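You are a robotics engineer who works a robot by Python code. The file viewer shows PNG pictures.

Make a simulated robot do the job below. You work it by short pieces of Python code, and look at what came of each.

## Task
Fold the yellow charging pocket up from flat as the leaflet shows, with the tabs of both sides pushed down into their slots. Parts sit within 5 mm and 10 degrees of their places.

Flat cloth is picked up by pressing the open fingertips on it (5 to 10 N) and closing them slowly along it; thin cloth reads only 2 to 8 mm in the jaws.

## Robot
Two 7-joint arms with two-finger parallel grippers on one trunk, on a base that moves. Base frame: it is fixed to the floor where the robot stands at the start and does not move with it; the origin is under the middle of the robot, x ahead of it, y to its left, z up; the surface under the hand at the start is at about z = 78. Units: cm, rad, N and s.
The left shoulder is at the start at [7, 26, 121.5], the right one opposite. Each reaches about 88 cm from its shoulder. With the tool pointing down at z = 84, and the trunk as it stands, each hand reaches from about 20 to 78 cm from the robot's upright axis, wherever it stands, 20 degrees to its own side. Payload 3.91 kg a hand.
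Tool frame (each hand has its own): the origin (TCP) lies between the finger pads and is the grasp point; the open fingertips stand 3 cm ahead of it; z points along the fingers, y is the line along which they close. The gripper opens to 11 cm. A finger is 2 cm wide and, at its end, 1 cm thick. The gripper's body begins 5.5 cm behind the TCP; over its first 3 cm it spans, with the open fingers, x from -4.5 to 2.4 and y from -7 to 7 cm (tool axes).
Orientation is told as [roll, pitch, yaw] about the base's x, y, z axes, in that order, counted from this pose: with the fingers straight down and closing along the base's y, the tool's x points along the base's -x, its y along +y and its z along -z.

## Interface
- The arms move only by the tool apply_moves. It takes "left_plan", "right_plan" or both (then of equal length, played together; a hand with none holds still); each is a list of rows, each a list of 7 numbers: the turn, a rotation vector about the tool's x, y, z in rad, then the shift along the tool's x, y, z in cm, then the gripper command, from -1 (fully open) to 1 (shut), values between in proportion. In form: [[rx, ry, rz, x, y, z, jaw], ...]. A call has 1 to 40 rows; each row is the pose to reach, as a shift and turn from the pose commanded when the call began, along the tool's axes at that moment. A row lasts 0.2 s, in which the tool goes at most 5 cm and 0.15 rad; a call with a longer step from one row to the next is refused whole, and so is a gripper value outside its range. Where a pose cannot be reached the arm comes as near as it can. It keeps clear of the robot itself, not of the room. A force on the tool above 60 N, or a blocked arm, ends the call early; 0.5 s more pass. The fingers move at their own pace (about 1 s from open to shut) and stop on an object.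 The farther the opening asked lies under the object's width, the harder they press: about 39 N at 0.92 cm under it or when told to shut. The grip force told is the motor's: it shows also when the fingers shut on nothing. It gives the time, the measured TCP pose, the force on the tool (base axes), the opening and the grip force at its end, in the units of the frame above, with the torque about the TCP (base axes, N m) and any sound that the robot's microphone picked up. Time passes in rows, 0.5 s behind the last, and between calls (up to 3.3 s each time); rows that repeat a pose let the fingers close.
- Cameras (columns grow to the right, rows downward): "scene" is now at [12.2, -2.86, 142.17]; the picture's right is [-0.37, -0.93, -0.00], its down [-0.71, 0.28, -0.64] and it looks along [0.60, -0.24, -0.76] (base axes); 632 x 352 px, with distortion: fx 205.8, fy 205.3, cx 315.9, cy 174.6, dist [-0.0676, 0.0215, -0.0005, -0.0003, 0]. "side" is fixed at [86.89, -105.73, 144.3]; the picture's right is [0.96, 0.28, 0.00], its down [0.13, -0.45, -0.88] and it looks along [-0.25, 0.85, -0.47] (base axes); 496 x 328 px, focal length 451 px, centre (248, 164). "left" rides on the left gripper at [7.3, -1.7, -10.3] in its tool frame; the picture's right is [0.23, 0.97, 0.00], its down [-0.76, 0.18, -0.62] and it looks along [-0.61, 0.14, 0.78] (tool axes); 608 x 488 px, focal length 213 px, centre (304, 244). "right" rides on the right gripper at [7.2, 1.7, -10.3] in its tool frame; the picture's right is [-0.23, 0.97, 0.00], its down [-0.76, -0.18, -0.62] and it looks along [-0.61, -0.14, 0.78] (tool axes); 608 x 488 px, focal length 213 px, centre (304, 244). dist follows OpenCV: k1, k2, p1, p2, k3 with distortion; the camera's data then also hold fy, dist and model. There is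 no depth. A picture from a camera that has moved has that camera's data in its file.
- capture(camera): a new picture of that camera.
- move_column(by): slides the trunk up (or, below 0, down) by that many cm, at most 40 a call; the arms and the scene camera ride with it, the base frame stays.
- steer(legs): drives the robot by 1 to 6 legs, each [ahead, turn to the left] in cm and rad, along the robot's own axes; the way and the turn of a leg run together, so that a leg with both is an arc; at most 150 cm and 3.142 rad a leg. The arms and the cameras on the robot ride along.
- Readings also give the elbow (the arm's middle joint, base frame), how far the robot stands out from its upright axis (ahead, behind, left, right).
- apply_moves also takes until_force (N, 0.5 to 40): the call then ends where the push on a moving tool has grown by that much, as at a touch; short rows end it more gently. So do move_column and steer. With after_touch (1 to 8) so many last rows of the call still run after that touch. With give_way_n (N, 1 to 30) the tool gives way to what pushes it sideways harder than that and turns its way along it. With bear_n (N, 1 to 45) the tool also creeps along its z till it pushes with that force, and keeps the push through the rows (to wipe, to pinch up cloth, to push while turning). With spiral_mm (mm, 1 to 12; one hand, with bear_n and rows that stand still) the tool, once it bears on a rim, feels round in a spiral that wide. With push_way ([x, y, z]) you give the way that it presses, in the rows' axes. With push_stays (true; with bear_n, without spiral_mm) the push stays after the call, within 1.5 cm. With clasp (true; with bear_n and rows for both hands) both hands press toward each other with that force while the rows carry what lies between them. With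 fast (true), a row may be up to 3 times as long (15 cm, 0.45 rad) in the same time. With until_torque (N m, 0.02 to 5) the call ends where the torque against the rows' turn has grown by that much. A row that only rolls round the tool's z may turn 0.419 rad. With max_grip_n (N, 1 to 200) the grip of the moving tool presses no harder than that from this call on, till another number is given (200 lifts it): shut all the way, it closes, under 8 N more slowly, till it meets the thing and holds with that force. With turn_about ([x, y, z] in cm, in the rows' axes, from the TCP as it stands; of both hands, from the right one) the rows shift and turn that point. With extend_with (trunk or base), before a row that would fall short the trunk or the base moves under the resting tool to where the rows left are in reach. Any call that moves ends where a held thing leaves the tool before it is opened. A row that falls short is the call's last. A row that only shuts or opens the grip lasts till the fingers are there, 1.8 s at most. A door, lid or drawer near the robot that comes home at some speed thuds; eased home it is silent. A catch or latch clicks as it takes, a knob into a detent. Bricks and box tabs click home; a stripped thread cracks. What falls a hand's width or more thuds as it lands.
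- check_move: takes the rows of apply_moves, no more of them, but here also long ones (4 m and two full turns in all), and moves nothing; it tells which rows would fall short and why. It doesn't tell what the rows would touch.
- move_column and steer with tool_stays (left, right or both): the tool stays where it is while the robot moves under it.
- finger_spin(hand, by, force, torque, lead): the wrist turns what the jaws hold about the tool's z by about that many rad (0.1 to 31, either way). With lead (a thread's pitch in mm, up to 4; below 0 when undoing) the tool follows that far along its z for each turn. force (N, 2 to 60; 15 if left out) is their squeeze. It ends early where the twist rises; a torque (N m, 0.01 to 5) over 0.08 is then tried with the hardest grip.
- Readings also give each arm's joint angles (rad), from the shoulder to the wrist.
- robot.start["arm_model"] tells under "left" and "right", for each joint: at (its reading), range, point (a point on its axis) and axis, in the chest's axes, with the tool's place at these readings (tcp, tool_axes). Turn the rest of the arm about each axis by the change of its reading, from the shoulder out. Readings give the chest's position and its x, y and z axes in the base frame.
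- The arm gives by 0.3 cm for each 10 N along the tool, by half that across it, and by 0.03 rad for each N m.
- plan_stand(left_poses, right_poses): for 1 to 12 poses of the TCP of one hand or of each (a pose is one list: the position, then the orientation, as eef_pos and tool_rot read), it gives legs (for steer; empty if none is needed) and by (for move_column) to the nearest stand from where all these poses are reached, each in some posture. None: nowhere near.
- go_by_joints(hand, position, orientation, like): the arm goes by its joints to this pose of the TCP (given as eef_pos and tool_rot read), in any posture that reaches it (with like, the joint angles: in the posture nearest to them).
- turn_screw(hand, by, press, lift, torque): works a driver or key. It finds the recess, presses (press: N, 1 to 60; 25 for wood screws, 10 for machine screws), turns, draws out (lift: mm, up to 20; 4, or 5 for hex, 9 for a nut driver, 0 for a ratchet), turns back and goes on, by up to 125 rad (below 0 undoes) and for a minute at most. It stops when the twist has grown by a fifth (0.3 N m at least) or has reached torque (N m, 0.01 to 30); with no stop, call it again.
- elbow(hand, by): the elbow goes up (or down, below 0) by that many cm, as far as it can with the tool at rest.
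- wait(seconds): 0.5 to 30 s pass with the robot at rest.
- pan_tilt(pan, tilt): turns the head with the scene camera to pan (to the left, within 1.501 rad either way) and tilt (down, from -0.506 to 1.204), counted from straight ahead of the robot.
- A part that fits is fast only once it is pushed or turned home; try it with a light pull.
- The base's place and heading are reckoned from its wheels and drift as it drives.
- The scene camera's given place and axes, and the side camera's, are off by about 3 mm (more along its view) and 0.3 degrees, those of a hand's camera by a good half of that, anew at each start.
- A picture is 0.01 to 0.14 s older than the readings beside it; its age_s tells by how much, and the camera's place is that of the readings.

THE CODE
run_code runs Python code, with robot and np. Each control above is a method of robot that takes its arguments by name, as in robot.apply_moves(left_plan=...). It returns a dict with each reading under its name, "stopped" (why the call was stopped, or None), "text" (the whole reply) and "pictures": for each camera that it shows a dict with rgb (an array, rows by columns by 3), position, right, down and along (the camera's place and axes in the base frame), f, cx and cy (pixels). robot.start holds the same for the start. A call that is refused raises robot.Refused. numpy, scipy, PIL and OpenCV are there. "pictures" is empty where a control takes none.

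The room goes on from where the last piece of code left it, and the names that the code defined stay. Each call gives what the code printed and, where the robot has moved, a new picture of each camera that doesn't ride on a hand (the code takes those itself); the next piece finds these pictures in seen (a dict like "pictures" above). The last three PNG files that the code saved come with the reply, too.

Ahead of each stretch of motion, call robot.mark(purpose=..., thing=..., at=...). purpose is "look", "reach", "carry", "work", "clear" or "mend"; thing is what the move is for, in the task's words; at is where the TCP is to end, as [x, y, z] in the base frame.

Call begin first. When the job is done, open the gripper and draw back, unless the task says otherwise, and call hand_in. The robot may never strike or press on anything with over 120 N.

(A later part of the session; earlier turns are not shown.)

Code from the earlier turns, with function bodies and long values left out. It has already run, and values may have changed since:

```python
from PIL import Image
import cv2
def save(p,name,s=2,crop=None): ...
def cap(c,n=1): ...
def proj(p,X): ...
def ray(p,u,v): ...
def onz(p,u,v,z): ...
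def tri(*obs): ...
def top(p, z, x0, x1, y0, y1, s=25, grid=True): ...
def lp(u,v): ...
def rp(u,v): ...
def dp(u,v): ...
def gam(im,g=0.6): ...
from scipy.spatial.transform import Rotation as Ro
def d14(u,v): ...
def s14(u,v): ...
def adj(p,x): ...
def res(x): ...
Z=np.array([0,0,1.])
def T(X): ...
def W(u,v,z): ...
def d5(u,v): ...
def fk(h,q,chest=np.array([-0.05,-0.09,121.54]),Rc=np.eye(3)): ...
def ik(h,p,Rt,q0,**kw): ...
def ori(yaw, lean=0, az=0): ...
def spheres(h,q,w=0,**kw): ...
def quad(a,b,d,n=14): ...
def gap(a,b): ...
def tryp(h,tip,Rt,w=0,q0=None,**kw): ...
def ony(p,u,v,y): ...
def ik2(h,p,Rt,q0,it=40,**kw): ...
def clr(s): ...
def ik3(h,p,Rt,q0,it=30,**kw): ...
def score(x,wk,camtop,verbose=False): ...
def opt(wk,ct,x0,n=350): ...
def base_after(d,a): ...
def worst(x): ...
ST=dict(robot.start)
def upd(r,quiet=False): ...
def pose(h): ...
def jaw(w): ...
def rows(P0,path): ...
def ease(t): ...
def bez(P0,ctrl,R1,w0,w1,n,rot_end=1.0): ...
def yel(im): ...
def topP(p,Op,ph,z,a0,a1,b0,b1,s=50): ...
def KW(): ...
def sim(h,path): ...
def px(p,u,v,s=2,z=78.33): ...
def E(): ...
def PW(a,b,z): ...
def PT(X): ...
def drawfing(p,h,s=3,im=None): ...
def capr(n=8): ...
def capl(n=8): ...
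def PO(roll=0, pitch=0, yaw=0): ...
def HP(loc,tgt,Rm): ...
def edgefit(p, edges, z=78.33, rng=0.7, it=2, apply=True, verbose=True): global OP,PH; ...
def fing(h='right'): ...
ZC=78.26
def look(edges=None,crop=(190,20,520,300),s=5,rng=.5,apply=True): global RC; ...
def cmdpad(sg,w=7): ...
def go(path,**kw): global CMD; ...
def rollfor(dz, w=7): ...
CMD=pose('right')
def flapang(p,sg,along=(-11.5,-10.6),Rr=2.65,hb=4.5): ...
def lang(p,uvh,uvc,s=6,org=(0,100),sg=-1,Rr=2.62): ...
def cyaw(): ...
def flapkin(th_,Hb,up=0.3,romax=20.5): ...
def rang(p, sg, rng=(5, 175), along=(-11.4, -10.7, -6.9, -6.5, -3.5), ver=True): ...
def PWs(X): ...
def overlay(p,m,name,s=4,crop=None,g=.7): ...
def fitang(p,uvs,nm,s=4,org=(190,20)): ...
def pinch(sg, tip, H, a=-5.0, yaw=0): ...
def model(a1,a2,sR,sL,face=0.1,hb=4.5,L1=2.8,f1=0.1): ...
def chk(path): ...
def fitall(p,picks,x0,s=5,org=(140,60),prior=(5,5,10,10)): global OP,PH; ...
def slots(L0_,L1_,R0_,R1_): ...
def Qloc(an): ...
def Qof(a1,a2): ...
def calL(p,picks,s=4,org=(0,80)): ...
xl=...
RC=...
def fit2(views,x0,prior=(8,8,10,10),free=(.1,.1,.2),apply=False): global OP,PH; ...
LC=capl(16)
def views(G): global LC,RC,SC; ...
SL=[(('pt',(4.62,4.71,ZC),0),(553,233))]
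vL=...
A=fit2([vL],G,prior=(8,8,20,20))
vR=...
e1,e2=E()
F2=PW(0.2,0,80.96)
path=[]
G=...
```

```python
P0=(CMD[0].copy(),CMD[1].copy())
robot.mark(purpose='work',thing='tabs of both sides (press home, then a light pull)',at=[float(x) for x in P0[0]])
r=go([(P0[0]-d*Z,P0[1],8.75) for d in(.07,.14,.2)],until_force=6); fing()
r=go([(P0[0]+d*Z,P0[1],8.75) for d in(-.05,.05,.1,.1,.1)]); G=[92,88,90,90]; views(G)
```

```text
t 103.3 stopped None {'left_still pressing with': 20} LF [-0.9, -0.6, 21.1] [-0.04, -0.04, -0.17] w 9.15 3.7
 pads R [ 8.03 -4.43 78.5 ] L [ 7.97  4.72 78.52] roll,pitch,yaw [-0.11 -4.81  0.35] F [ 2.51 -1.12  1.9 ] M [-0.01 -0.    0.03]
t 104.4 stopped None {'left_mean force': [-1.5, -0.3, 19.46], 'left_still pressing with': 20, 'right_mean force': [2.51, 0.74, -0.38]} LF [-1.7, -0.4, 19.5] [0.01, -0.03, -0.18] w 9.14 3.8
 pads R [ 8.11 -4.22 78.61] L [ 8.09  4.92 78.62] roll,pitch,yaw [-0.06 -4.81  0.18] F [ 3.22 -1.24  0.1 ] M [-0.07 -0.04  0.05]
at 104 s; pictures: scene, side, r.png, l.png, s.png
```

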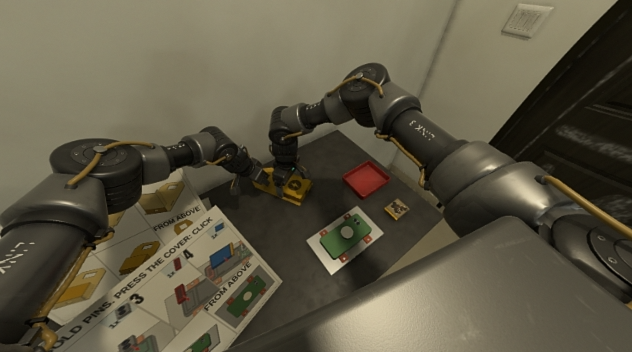

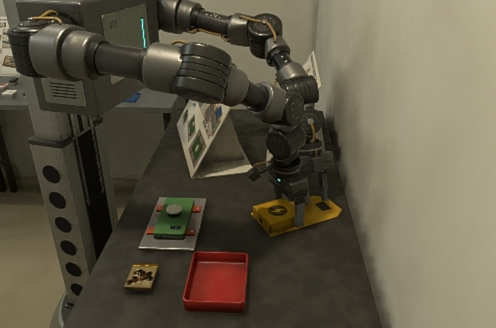

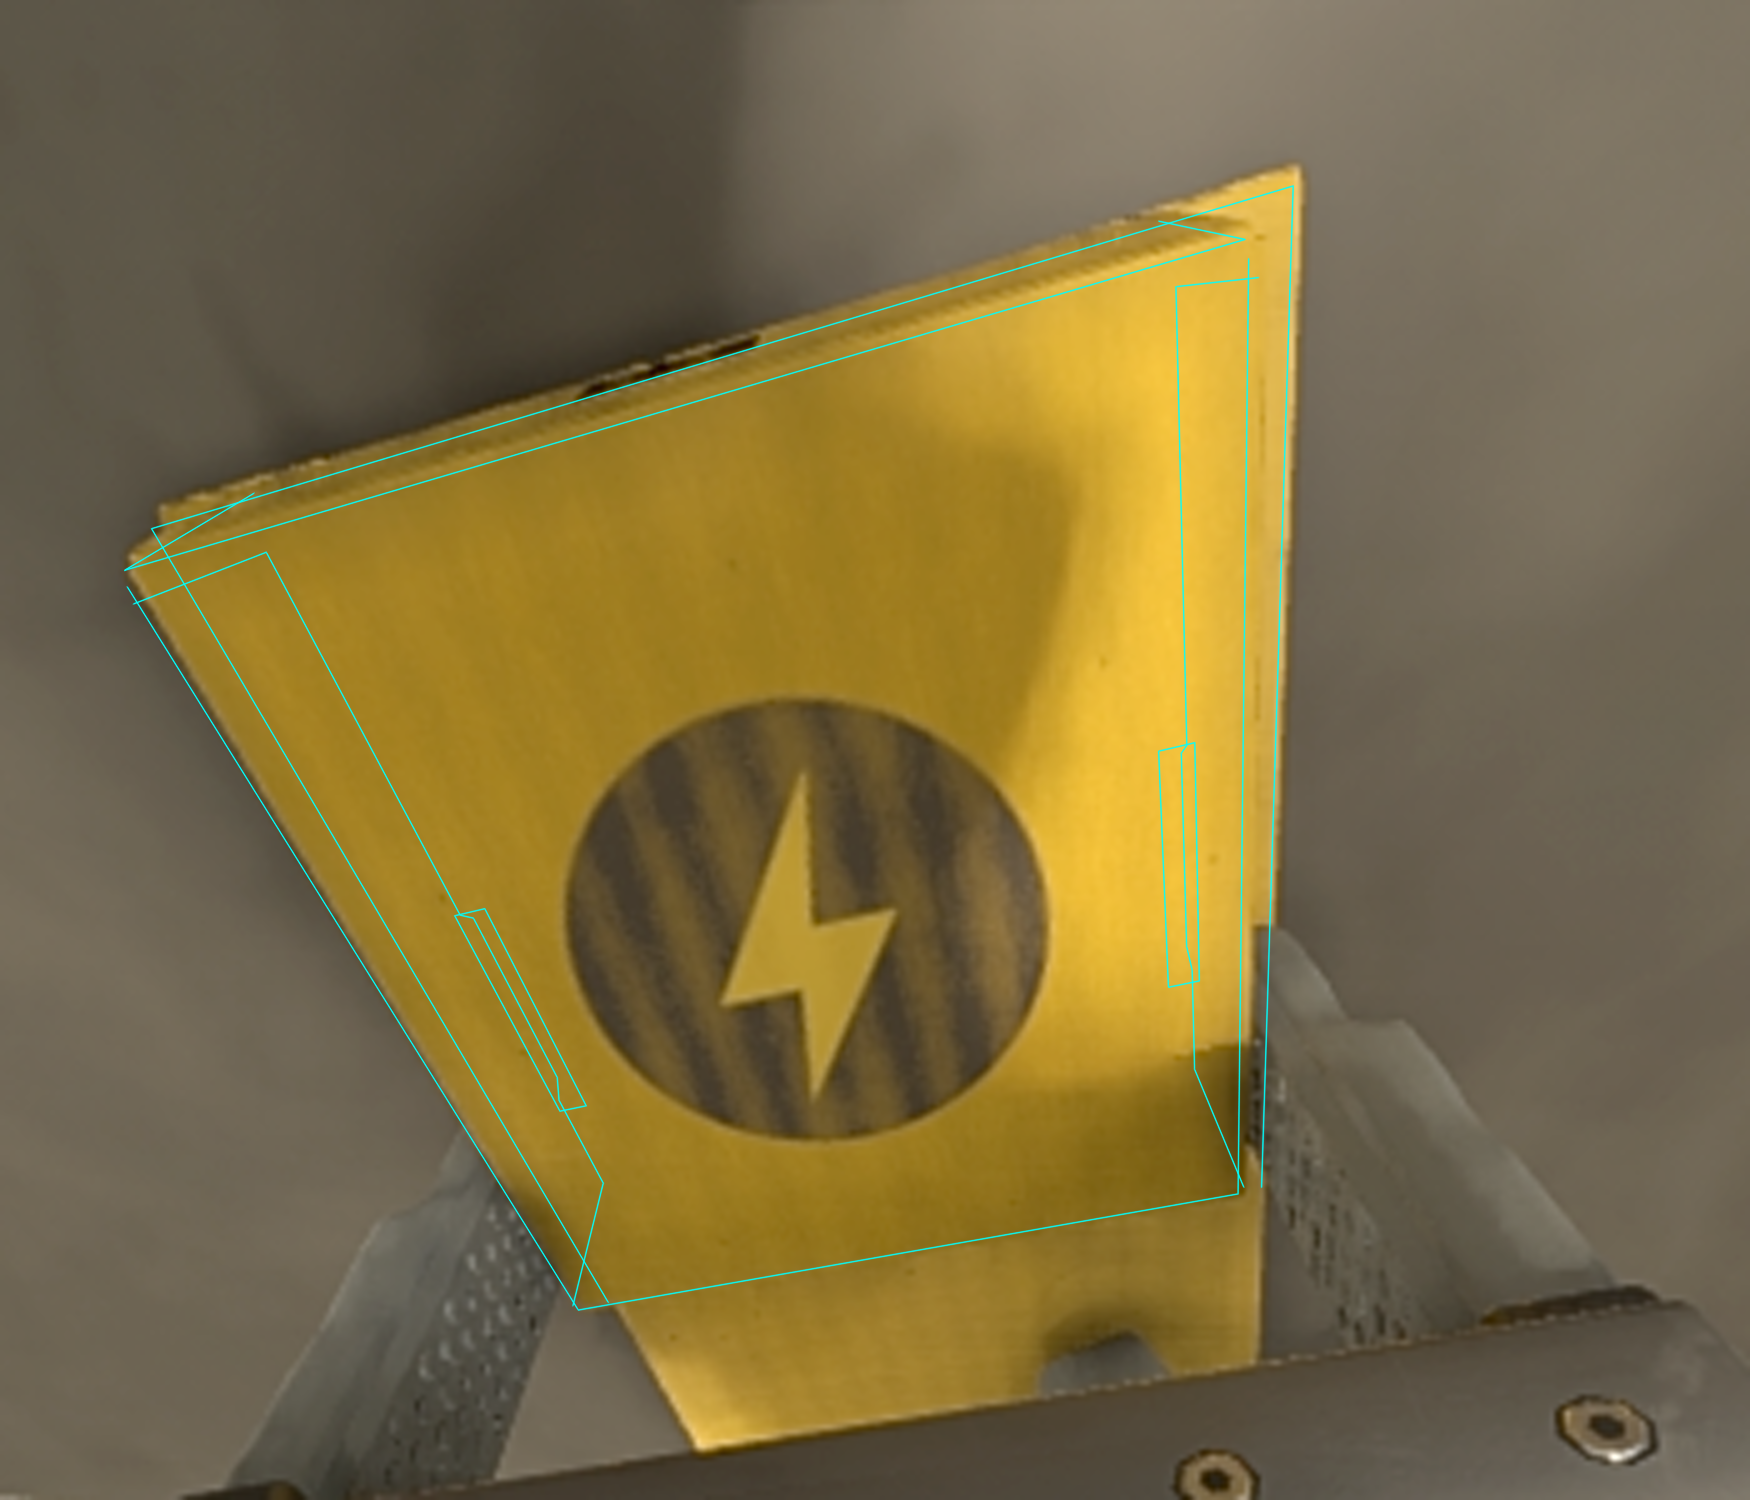

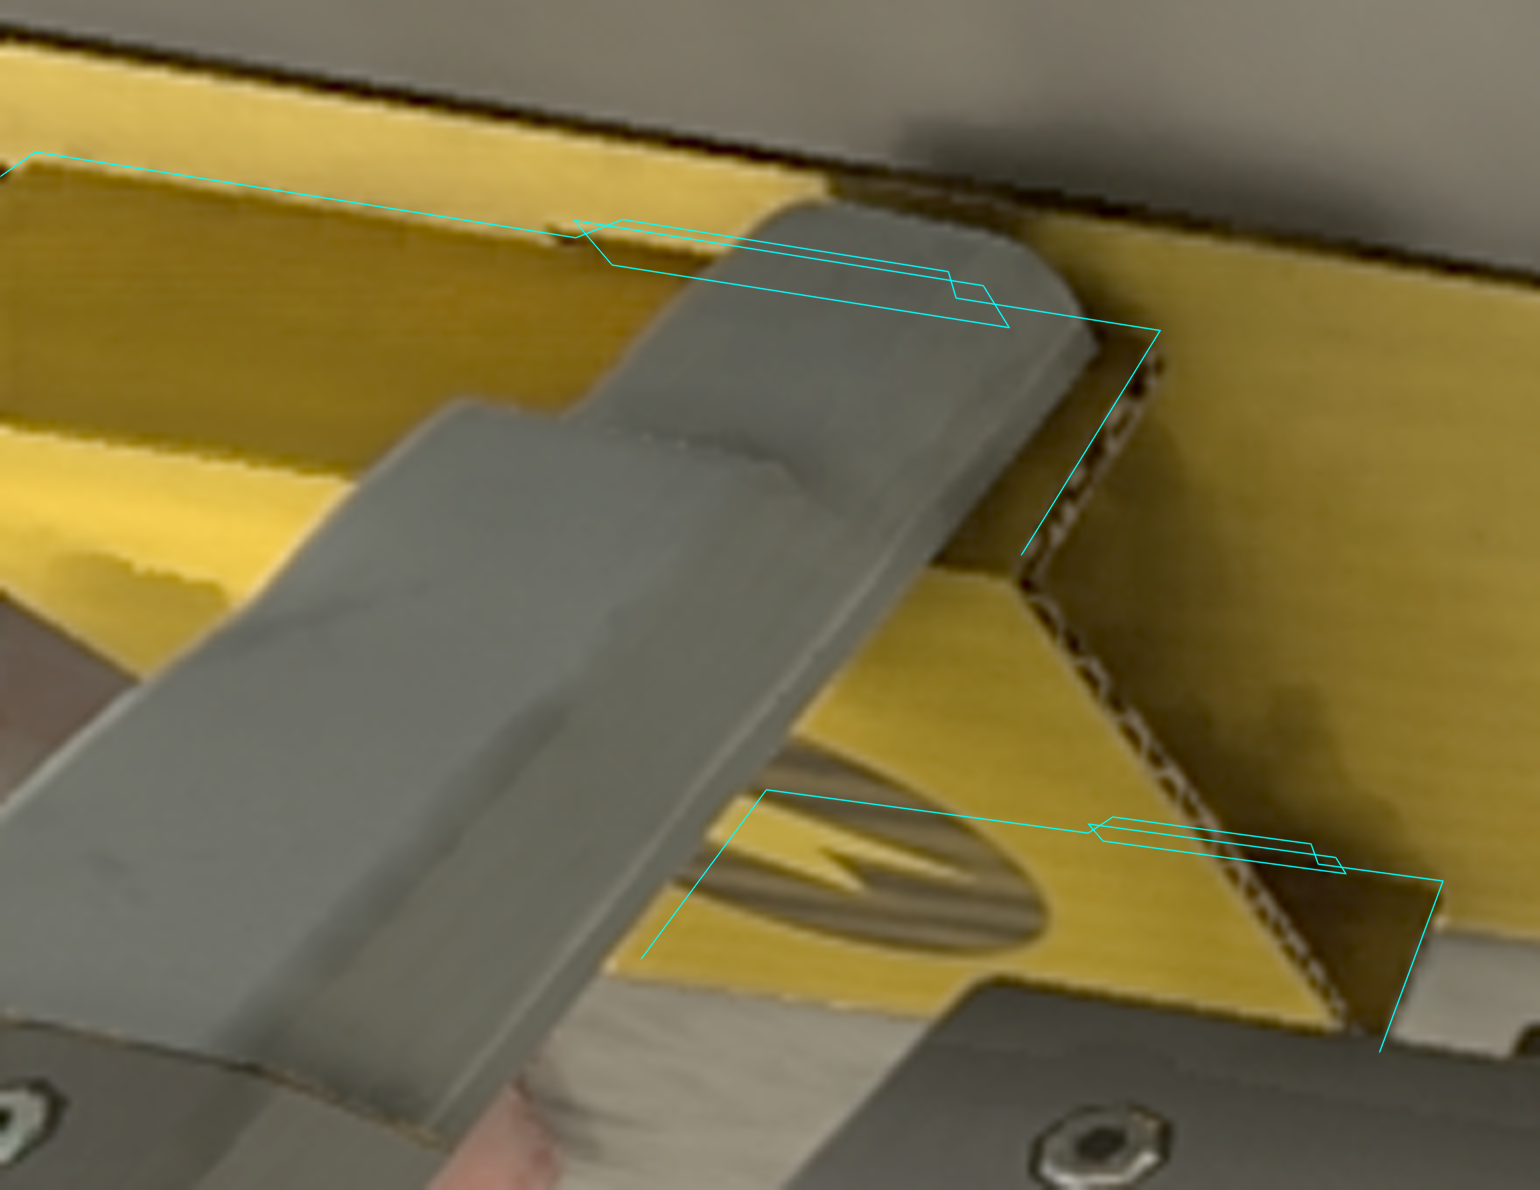

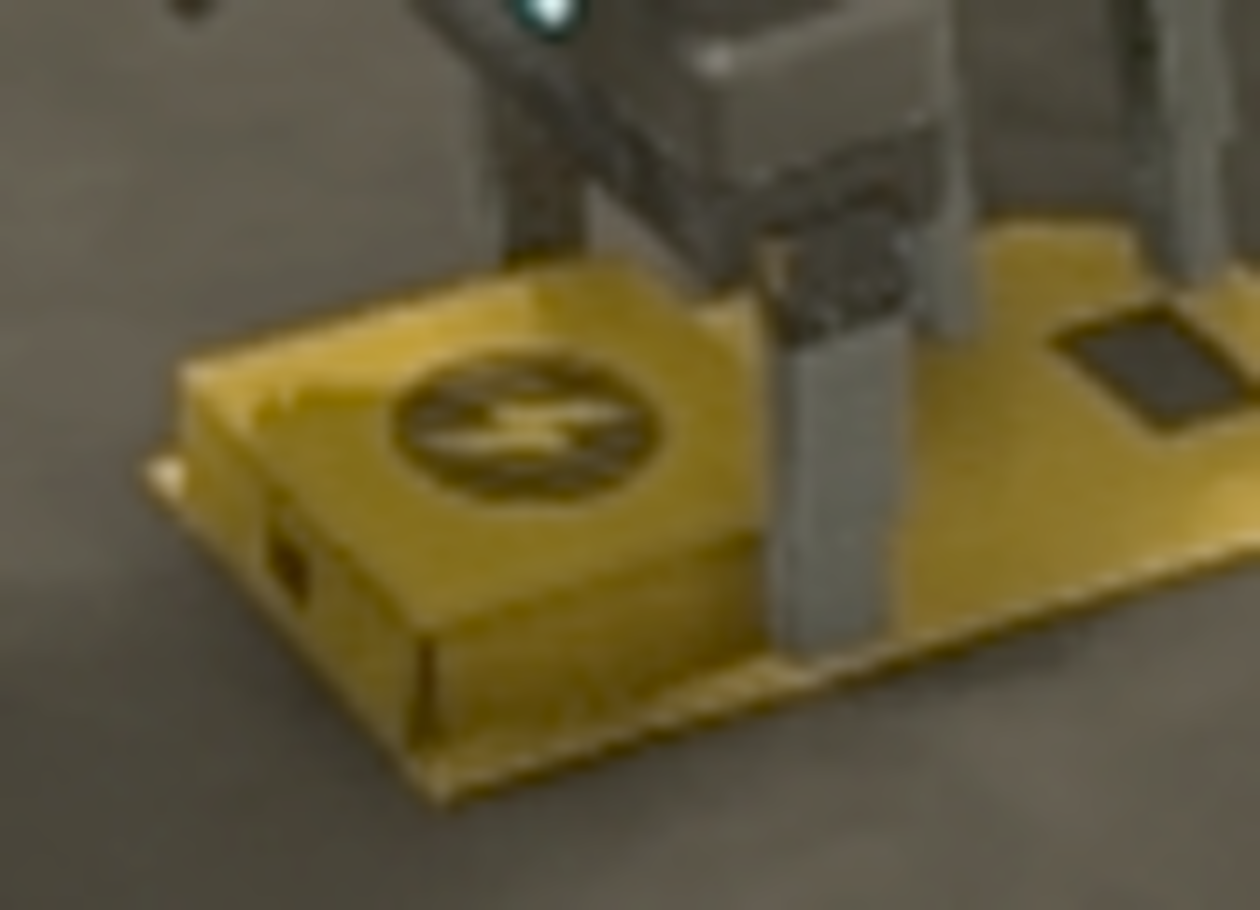

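```python
P0=(CMD[0].copy(),CMD[1].copy()); path=[(P0[0],P0[1],10.6)]
n=9
for i in range(1,n+1):
    t=ease(i/n); path.append((P0[0]+16*t*Z+(-5*e1-7*e2)*max(0,(t-.2)/.8)**1.6-1.5*t*e1,P0[1],11))
if chk(path):
    robot.mark(purpose='clear',thing='yellow charging pocket',at=[float(x) for x in path[-1][0]])
    r=go(path,max_grip_n=9)
    LC=capl(12); RC=capr(); SC=cap('side',16)
    save(gam(LC['rgb'],.6),'l.png',7,(0,110,220,280)); save(gam(RC['rgb'],.7),'r.png',2,(0,0,608,488)); save(gam(SC['rgb'],.6),'s.png',12,(240,180,350,245))
```

```text
err 0.01 clr [18.86 11.64] gap [ 1.03  1.18  1.77  2.37  3.07  4.4   6.79  9.35 11.32 12.09] low 86.4
every row is in reach
t 107.6 stopped None {'left_still pressing with': 20} LF [-1.7, -0.1, 21.8] [0.05, -0.01, -0.15] w 10.97 0.2
at 108 s; pictures: scene, side, l.png, r.png, s.png
```

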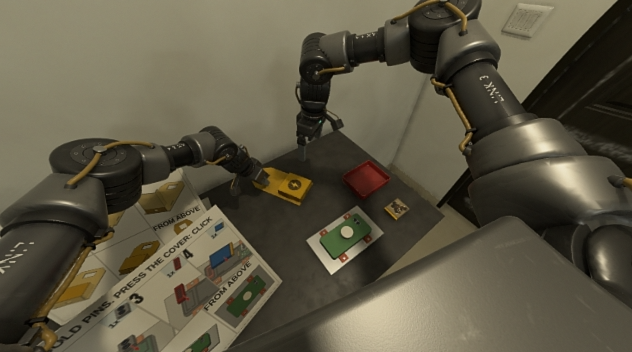

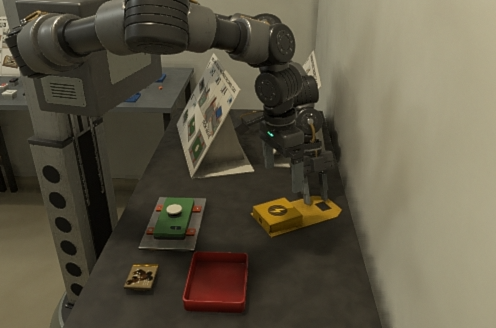

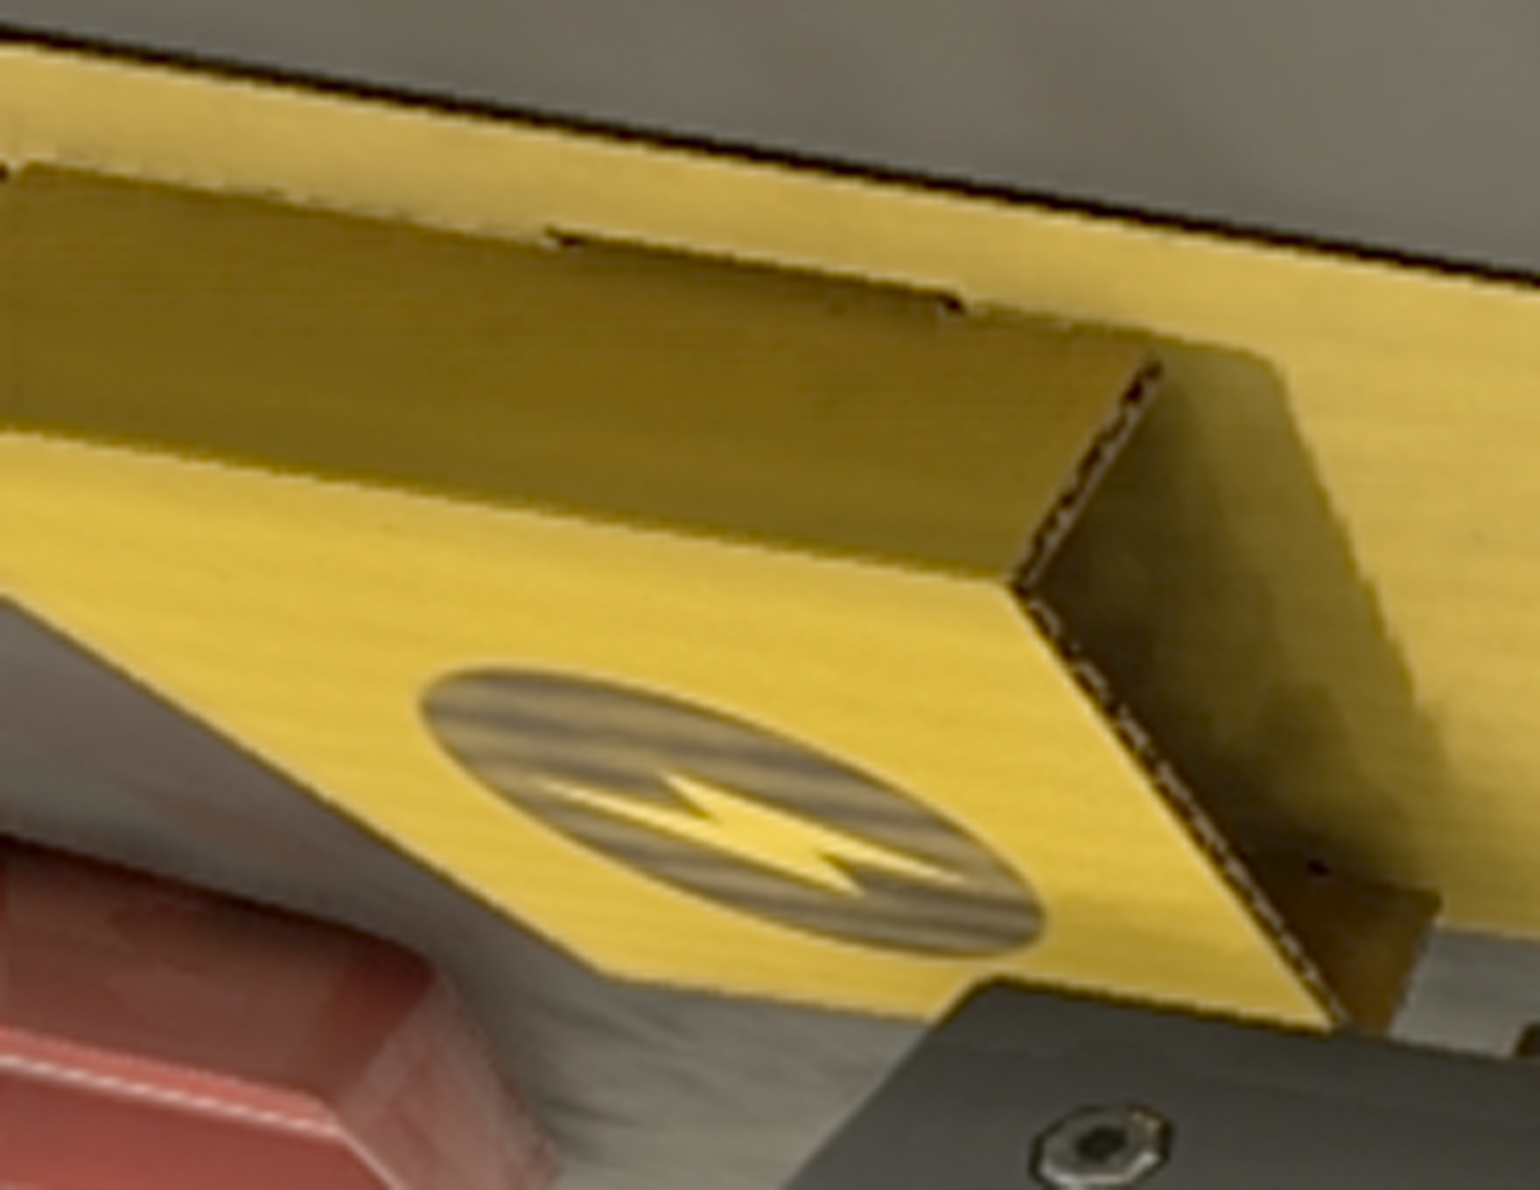

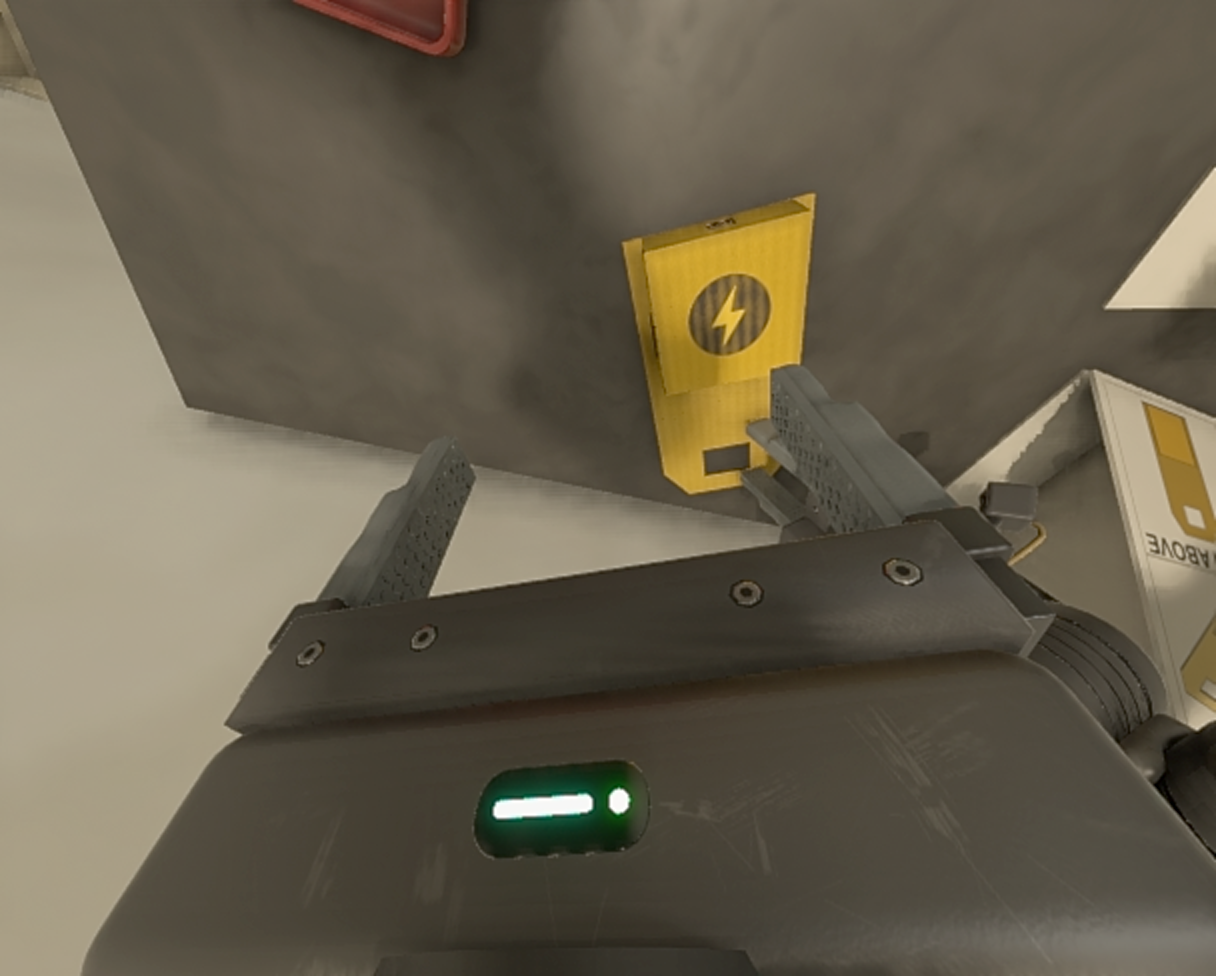

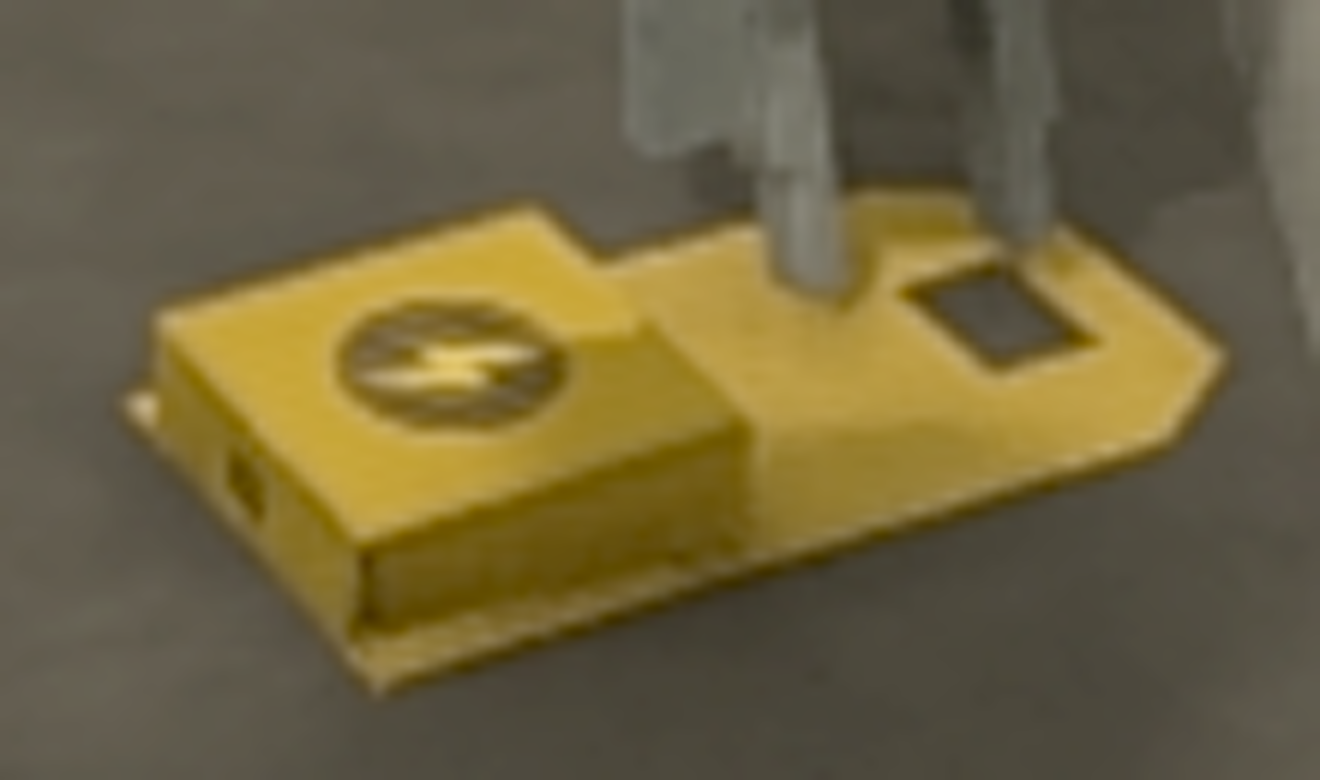

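```python
PL=pose('left'); sr=spheres('right',np.array(ST['right_joint angles']),ST['right_width'],**KW())
U=W(1,0,0)-W(0,0,0); V=W(0,1,0)-W(0,0,0); print(T(PL[0]))
print('now',clr(spheres('left',np.array(ST['left_joint angles']),ST['left_width'],**KW())))
def lpath(du,dv,dz=15,n=9):
    return [(PL[0]+dz*t*Z+(du*U+dv*V)*t**1.3,PL[1],4.2 if i<3 else 11) for i in range(1,n+1) for t in[ease(i/n)]]
for du,dv in((0,0),(-2,0),(-3,0),(-3,-1.5)):
    b=sim('left',lpath(du,dv)); print(du,dv,'err %.2f'%max(x[1] for x in b),np.array([clr(x[2]) for x in b]).T,np.array([gap(x[2],sr) for x in b]))
print(robot.check_move(left_plan=rows(PL,lpath(-3,0)))['text'])
```

```text
[19.23 12.82 81.38]
now (np.float64(6.34695172669052), np.float64(2.892792903710619))
0 0 err 0.00 [[6.45 6.84 7.25 7.71 8.2  8.58 9.02 9.33 9.48]
 [2.93 2.93 2.09 2.09 2.09 2.09 2.09 2.09 2.09]] [12.08 11.5  10.87 10.44 10.42 10.02  9.64  9.36  9.29]
-2 0 err 0.00 [[ 6.46  6.88  7.38  7.95  8.53  9.19  9.83 10.33 10.53]
 [ 2.95  3.07  2.44  2.73  3.08  3.45  3.77  4.    4.09]] [12.07 11.45 10.71 10.15  9.98  9.32  8.72  8.29  8.16]
-3 0 err 0.00 [[ 6.47  6.9   7.44  8.08  8.73  9.53 10.27 10.75 10.61]
 [ 2.97  3.14  2.61  3.05  3.58  4.12  4.61  4.96  5.09]] [12.06 11.42 10.64 10.02  9.78  9.01  8.33  7.84  7.71]
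-3 -1.5 err 0.00 [[ 6.48  7.    7.67  8.5   9.4  10.39 11.27 11.42 11.32]
 [ 2.97  3.14  2.61  3.05  3.58  4.12  4.61  4.96  5.09]] [12.05 11.33 10.41  9.58  9.1   8.16  7.26  6.6   6.38]
every row is in reach
at 108 s; pictures: scene, side
```

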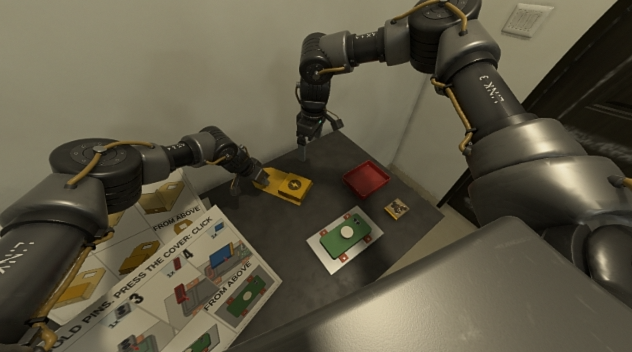

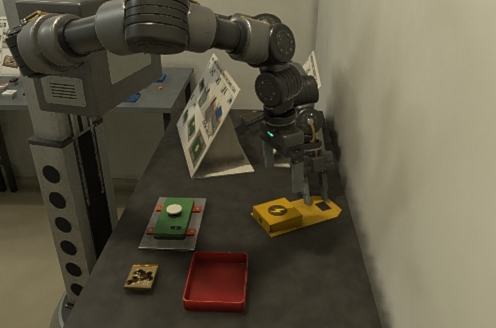

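```python
path=lpath(-3,0,16)
robot.mark(purpose='clear',thing='yellow charging pocket',at=[float(x) for x in path[-1][0]])
r=upd(robot.apply_moves(left_plan=rows(PL,path)),1); print(r['text'])
LC=capl(12); RC=capr(12); SC=cap('side',16)
save(gam(LC['rgb'],.7),'l.png',2,(0,0,608,488)); save(gam(RC['rgb'],.7),'r.png',7,(285,80,445,260)); save(gam(SC['rgb'],.6),'s.png',12,(240,180,350,245))
```

```text
time: 109.9
left_eef_pos: [71.54, -1.47, 96.37]
left_tool_rot: [-0.001, -0.372, -0.906]
left_wrist_force: [0.2, -0.5, -0.2]
left_wrist_torque: [-0.04, -0.02, 0.02]
left_width: 11.01
left_grip_force: 0.1
left_joint angles: [1.742, 0.073, -1.918, 1.356, -0.932, 0.089, 2.007]
left_elbow: [54.35, 26.22, 126.96]
right_eef_pos: [69.44, -19.79, 97.5]
right_tool_rot: [0.001, -0.087, 0.757]
right_wrist_force: [-0.1, 0.5, -0.1]
right_wrist_torque: [0.01, -0.01, 0.0]
right_width: 10.97
right_grip_force: 0.1
right_joint angles: [1.883, 0.384, -2.084, 1.527, -1.108, 0.272, 1.969]
right_elbow: [51.74, -37.61, 131.26]
left joints allow a turn about the tool's z of: [5.411, -1.222]
trunk travel left (down, up): [-72.4, 21.6]
robot x, y, heading: [9.91, -0.3, -0.001]
stands out: [68.2, 28.4, 33.3, 45.7]
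chest position: [9.8, 0.01, 121.56]
chest axes: [[1.0, 0.0034, -0.0003], [-0.0034, 1.0, 0.0001], [0.0003, -0.0001, 1.0]]
head pan, tilt: [-0.379, 0.869]
at 110 s; pictures: scene, side, l.png, r.png, s.png
```

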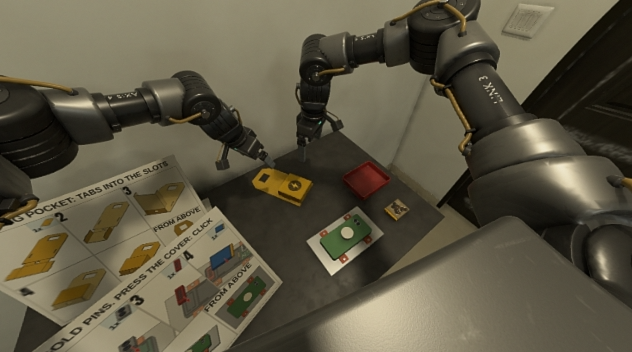

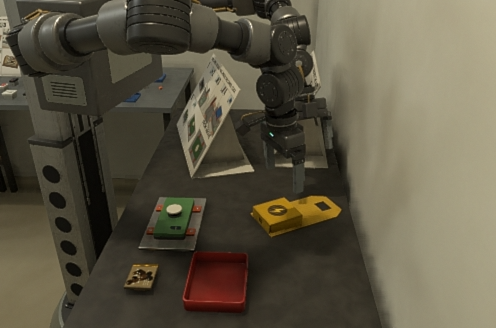

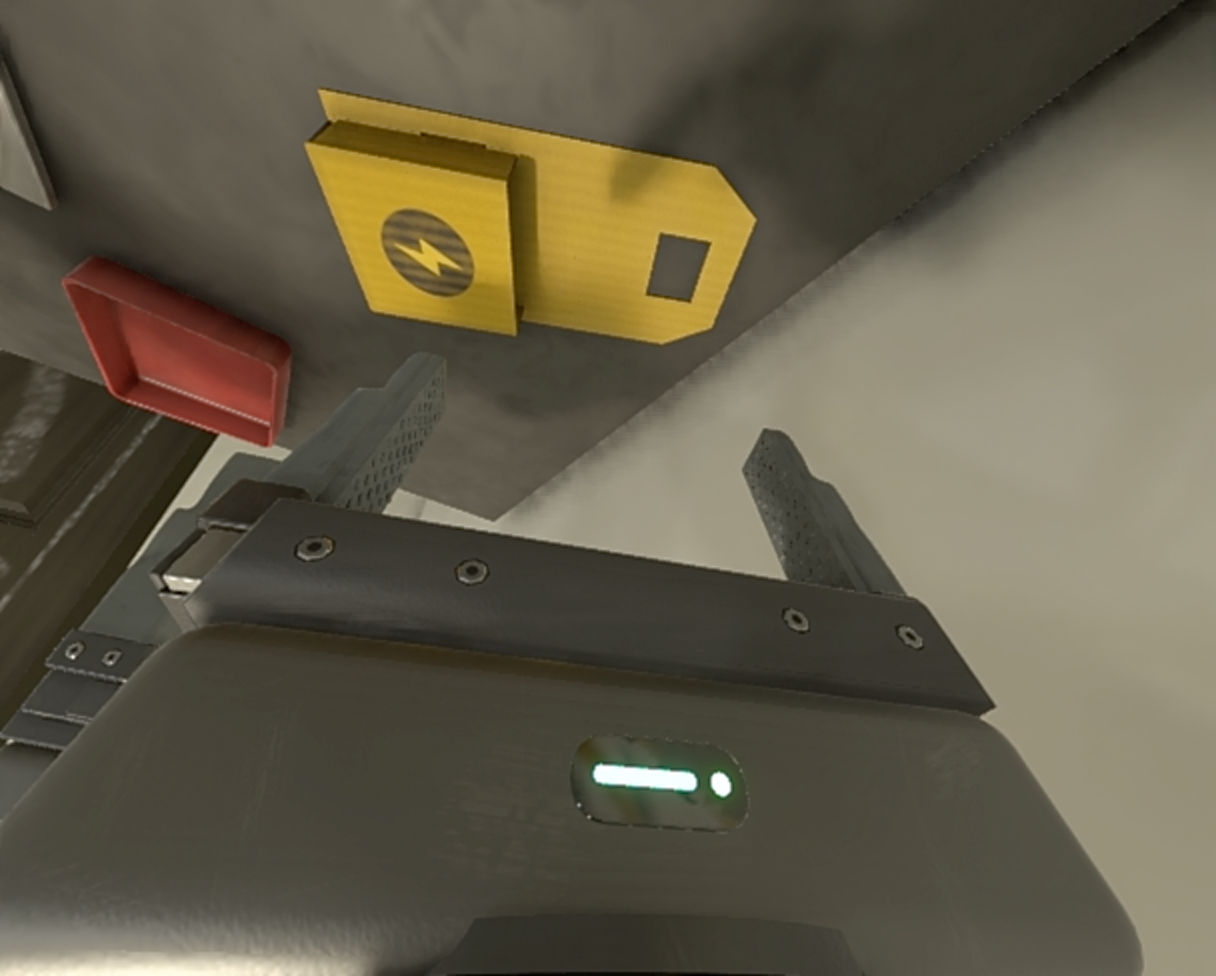

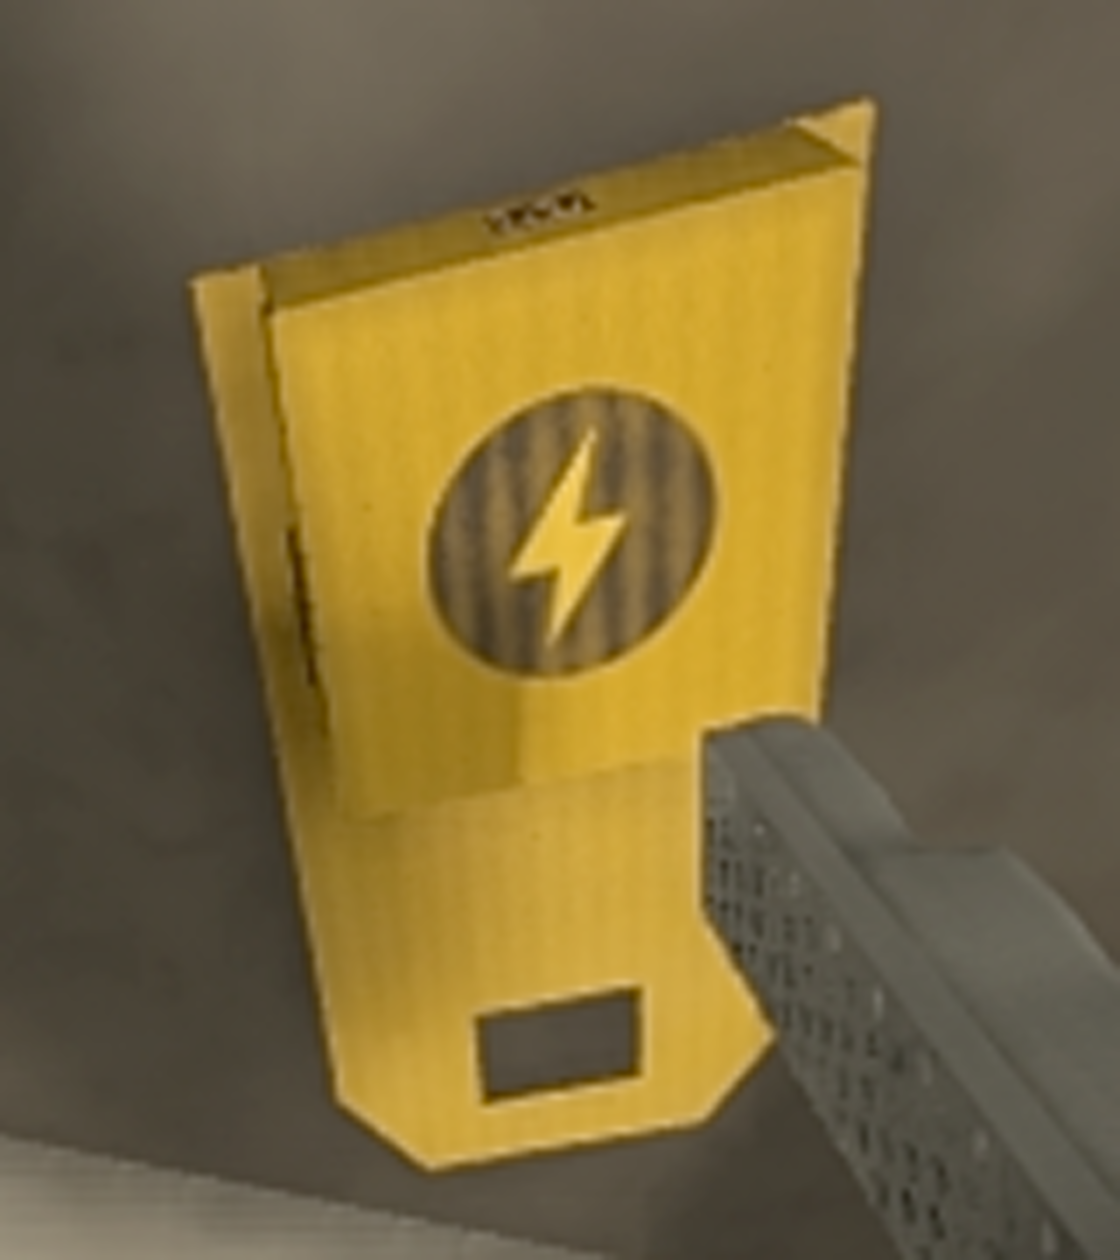

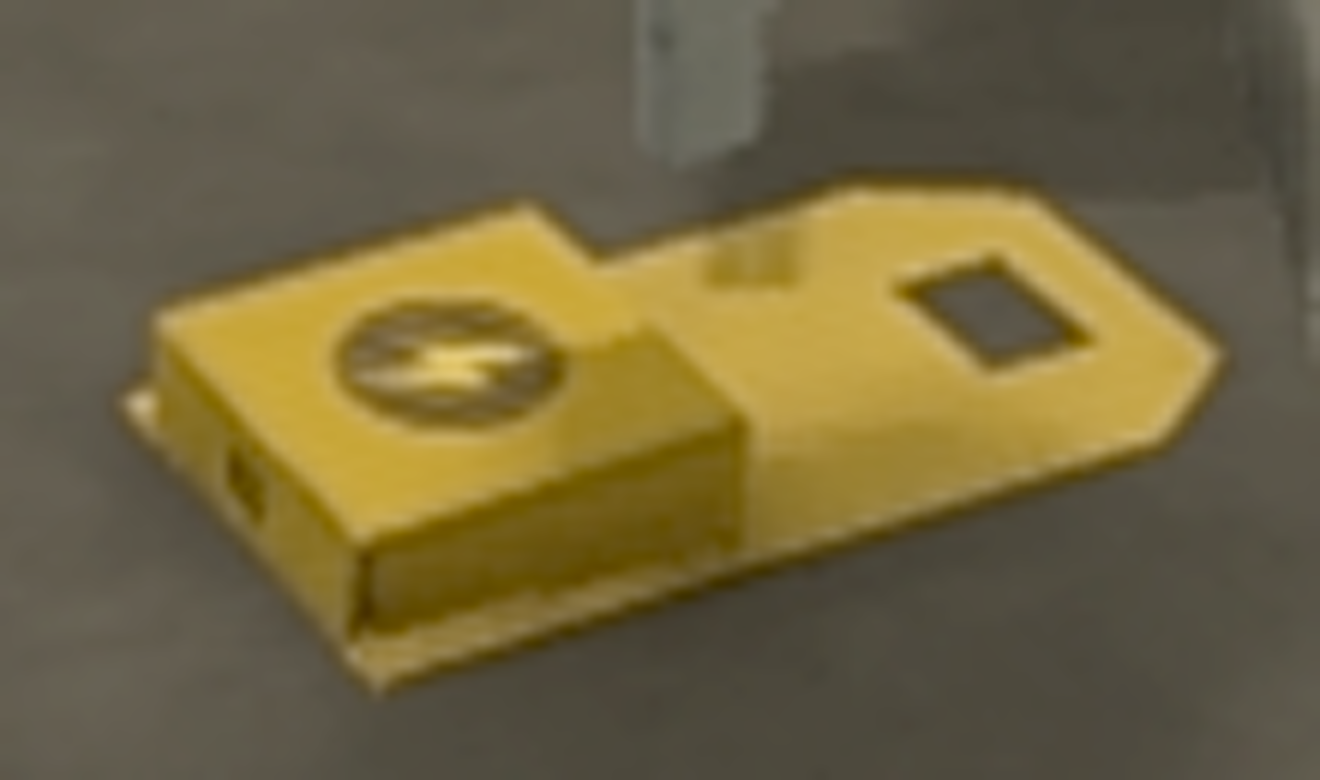

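```python
vR=(RC,7,(285,80),[(('bottom',1,-.1),(856,162)),(('bottom',2,-.1),(277,312)),(('front',2,-.1),(352,818)),(('back',1,0),(872,102)),(('back',2,0),(195,284)),(('bottom',0,-.1),(792,123)),(('bottom',3,-.1),(259,266))])
vL=(adj(LC,xl),2,(0,0),[(('front',0,-.1),(306,144)),(('front',1,-.1),(507,180)),(('front',2,-.1),(516,335)),(('front',3,-.1),(371,310)),(('L',6,-.1),(518,155)),(('L',1,-.1),(331,122)),(('R',6,.1),(523,307)),(('back',1,0),(318,91))])
A=fit2([vR,vL],[90,90,90,90],prior=(20,20,20,20),free=(.5,.5,1))
a=robot.start['pictures']['side']['rgb']; b=SC['rgb']
im=np.concatenate([np.asarray(a)[40:328,100:380],np.asarray(b).astype(np.uint8)[40:328,100:380]],1).astype(np.uint8)
Image.fromarray(cv2.resize(im,None,fx=3,fy=3,interpolation=cv2.INTER_CUBIC)).save('cmp.png')
save(gam(cap('scene',12)['rgb'],.8),'lf.png',6,(0,150,330,330))
```

```text
a1,a2,sR,sL,da,db,dyaw [91.85 88.71 86.39 92.76  0.04  0.08  0.08] res px [ 0.4  0.4 -1.1  0.8 -1.  -0.6 -0.3  0.8 -0.7  0.4  0.5  0.1 -0.7  0.1 -0.1 -0.1 -1.   0.4 -0.5 -1.1  0.7  0.2 -1.4 -0.   2.2 -0.7 -0.4  0.  -0.6
 -1.7]
at 110 s; pictures: cmp.png, lf.png
```

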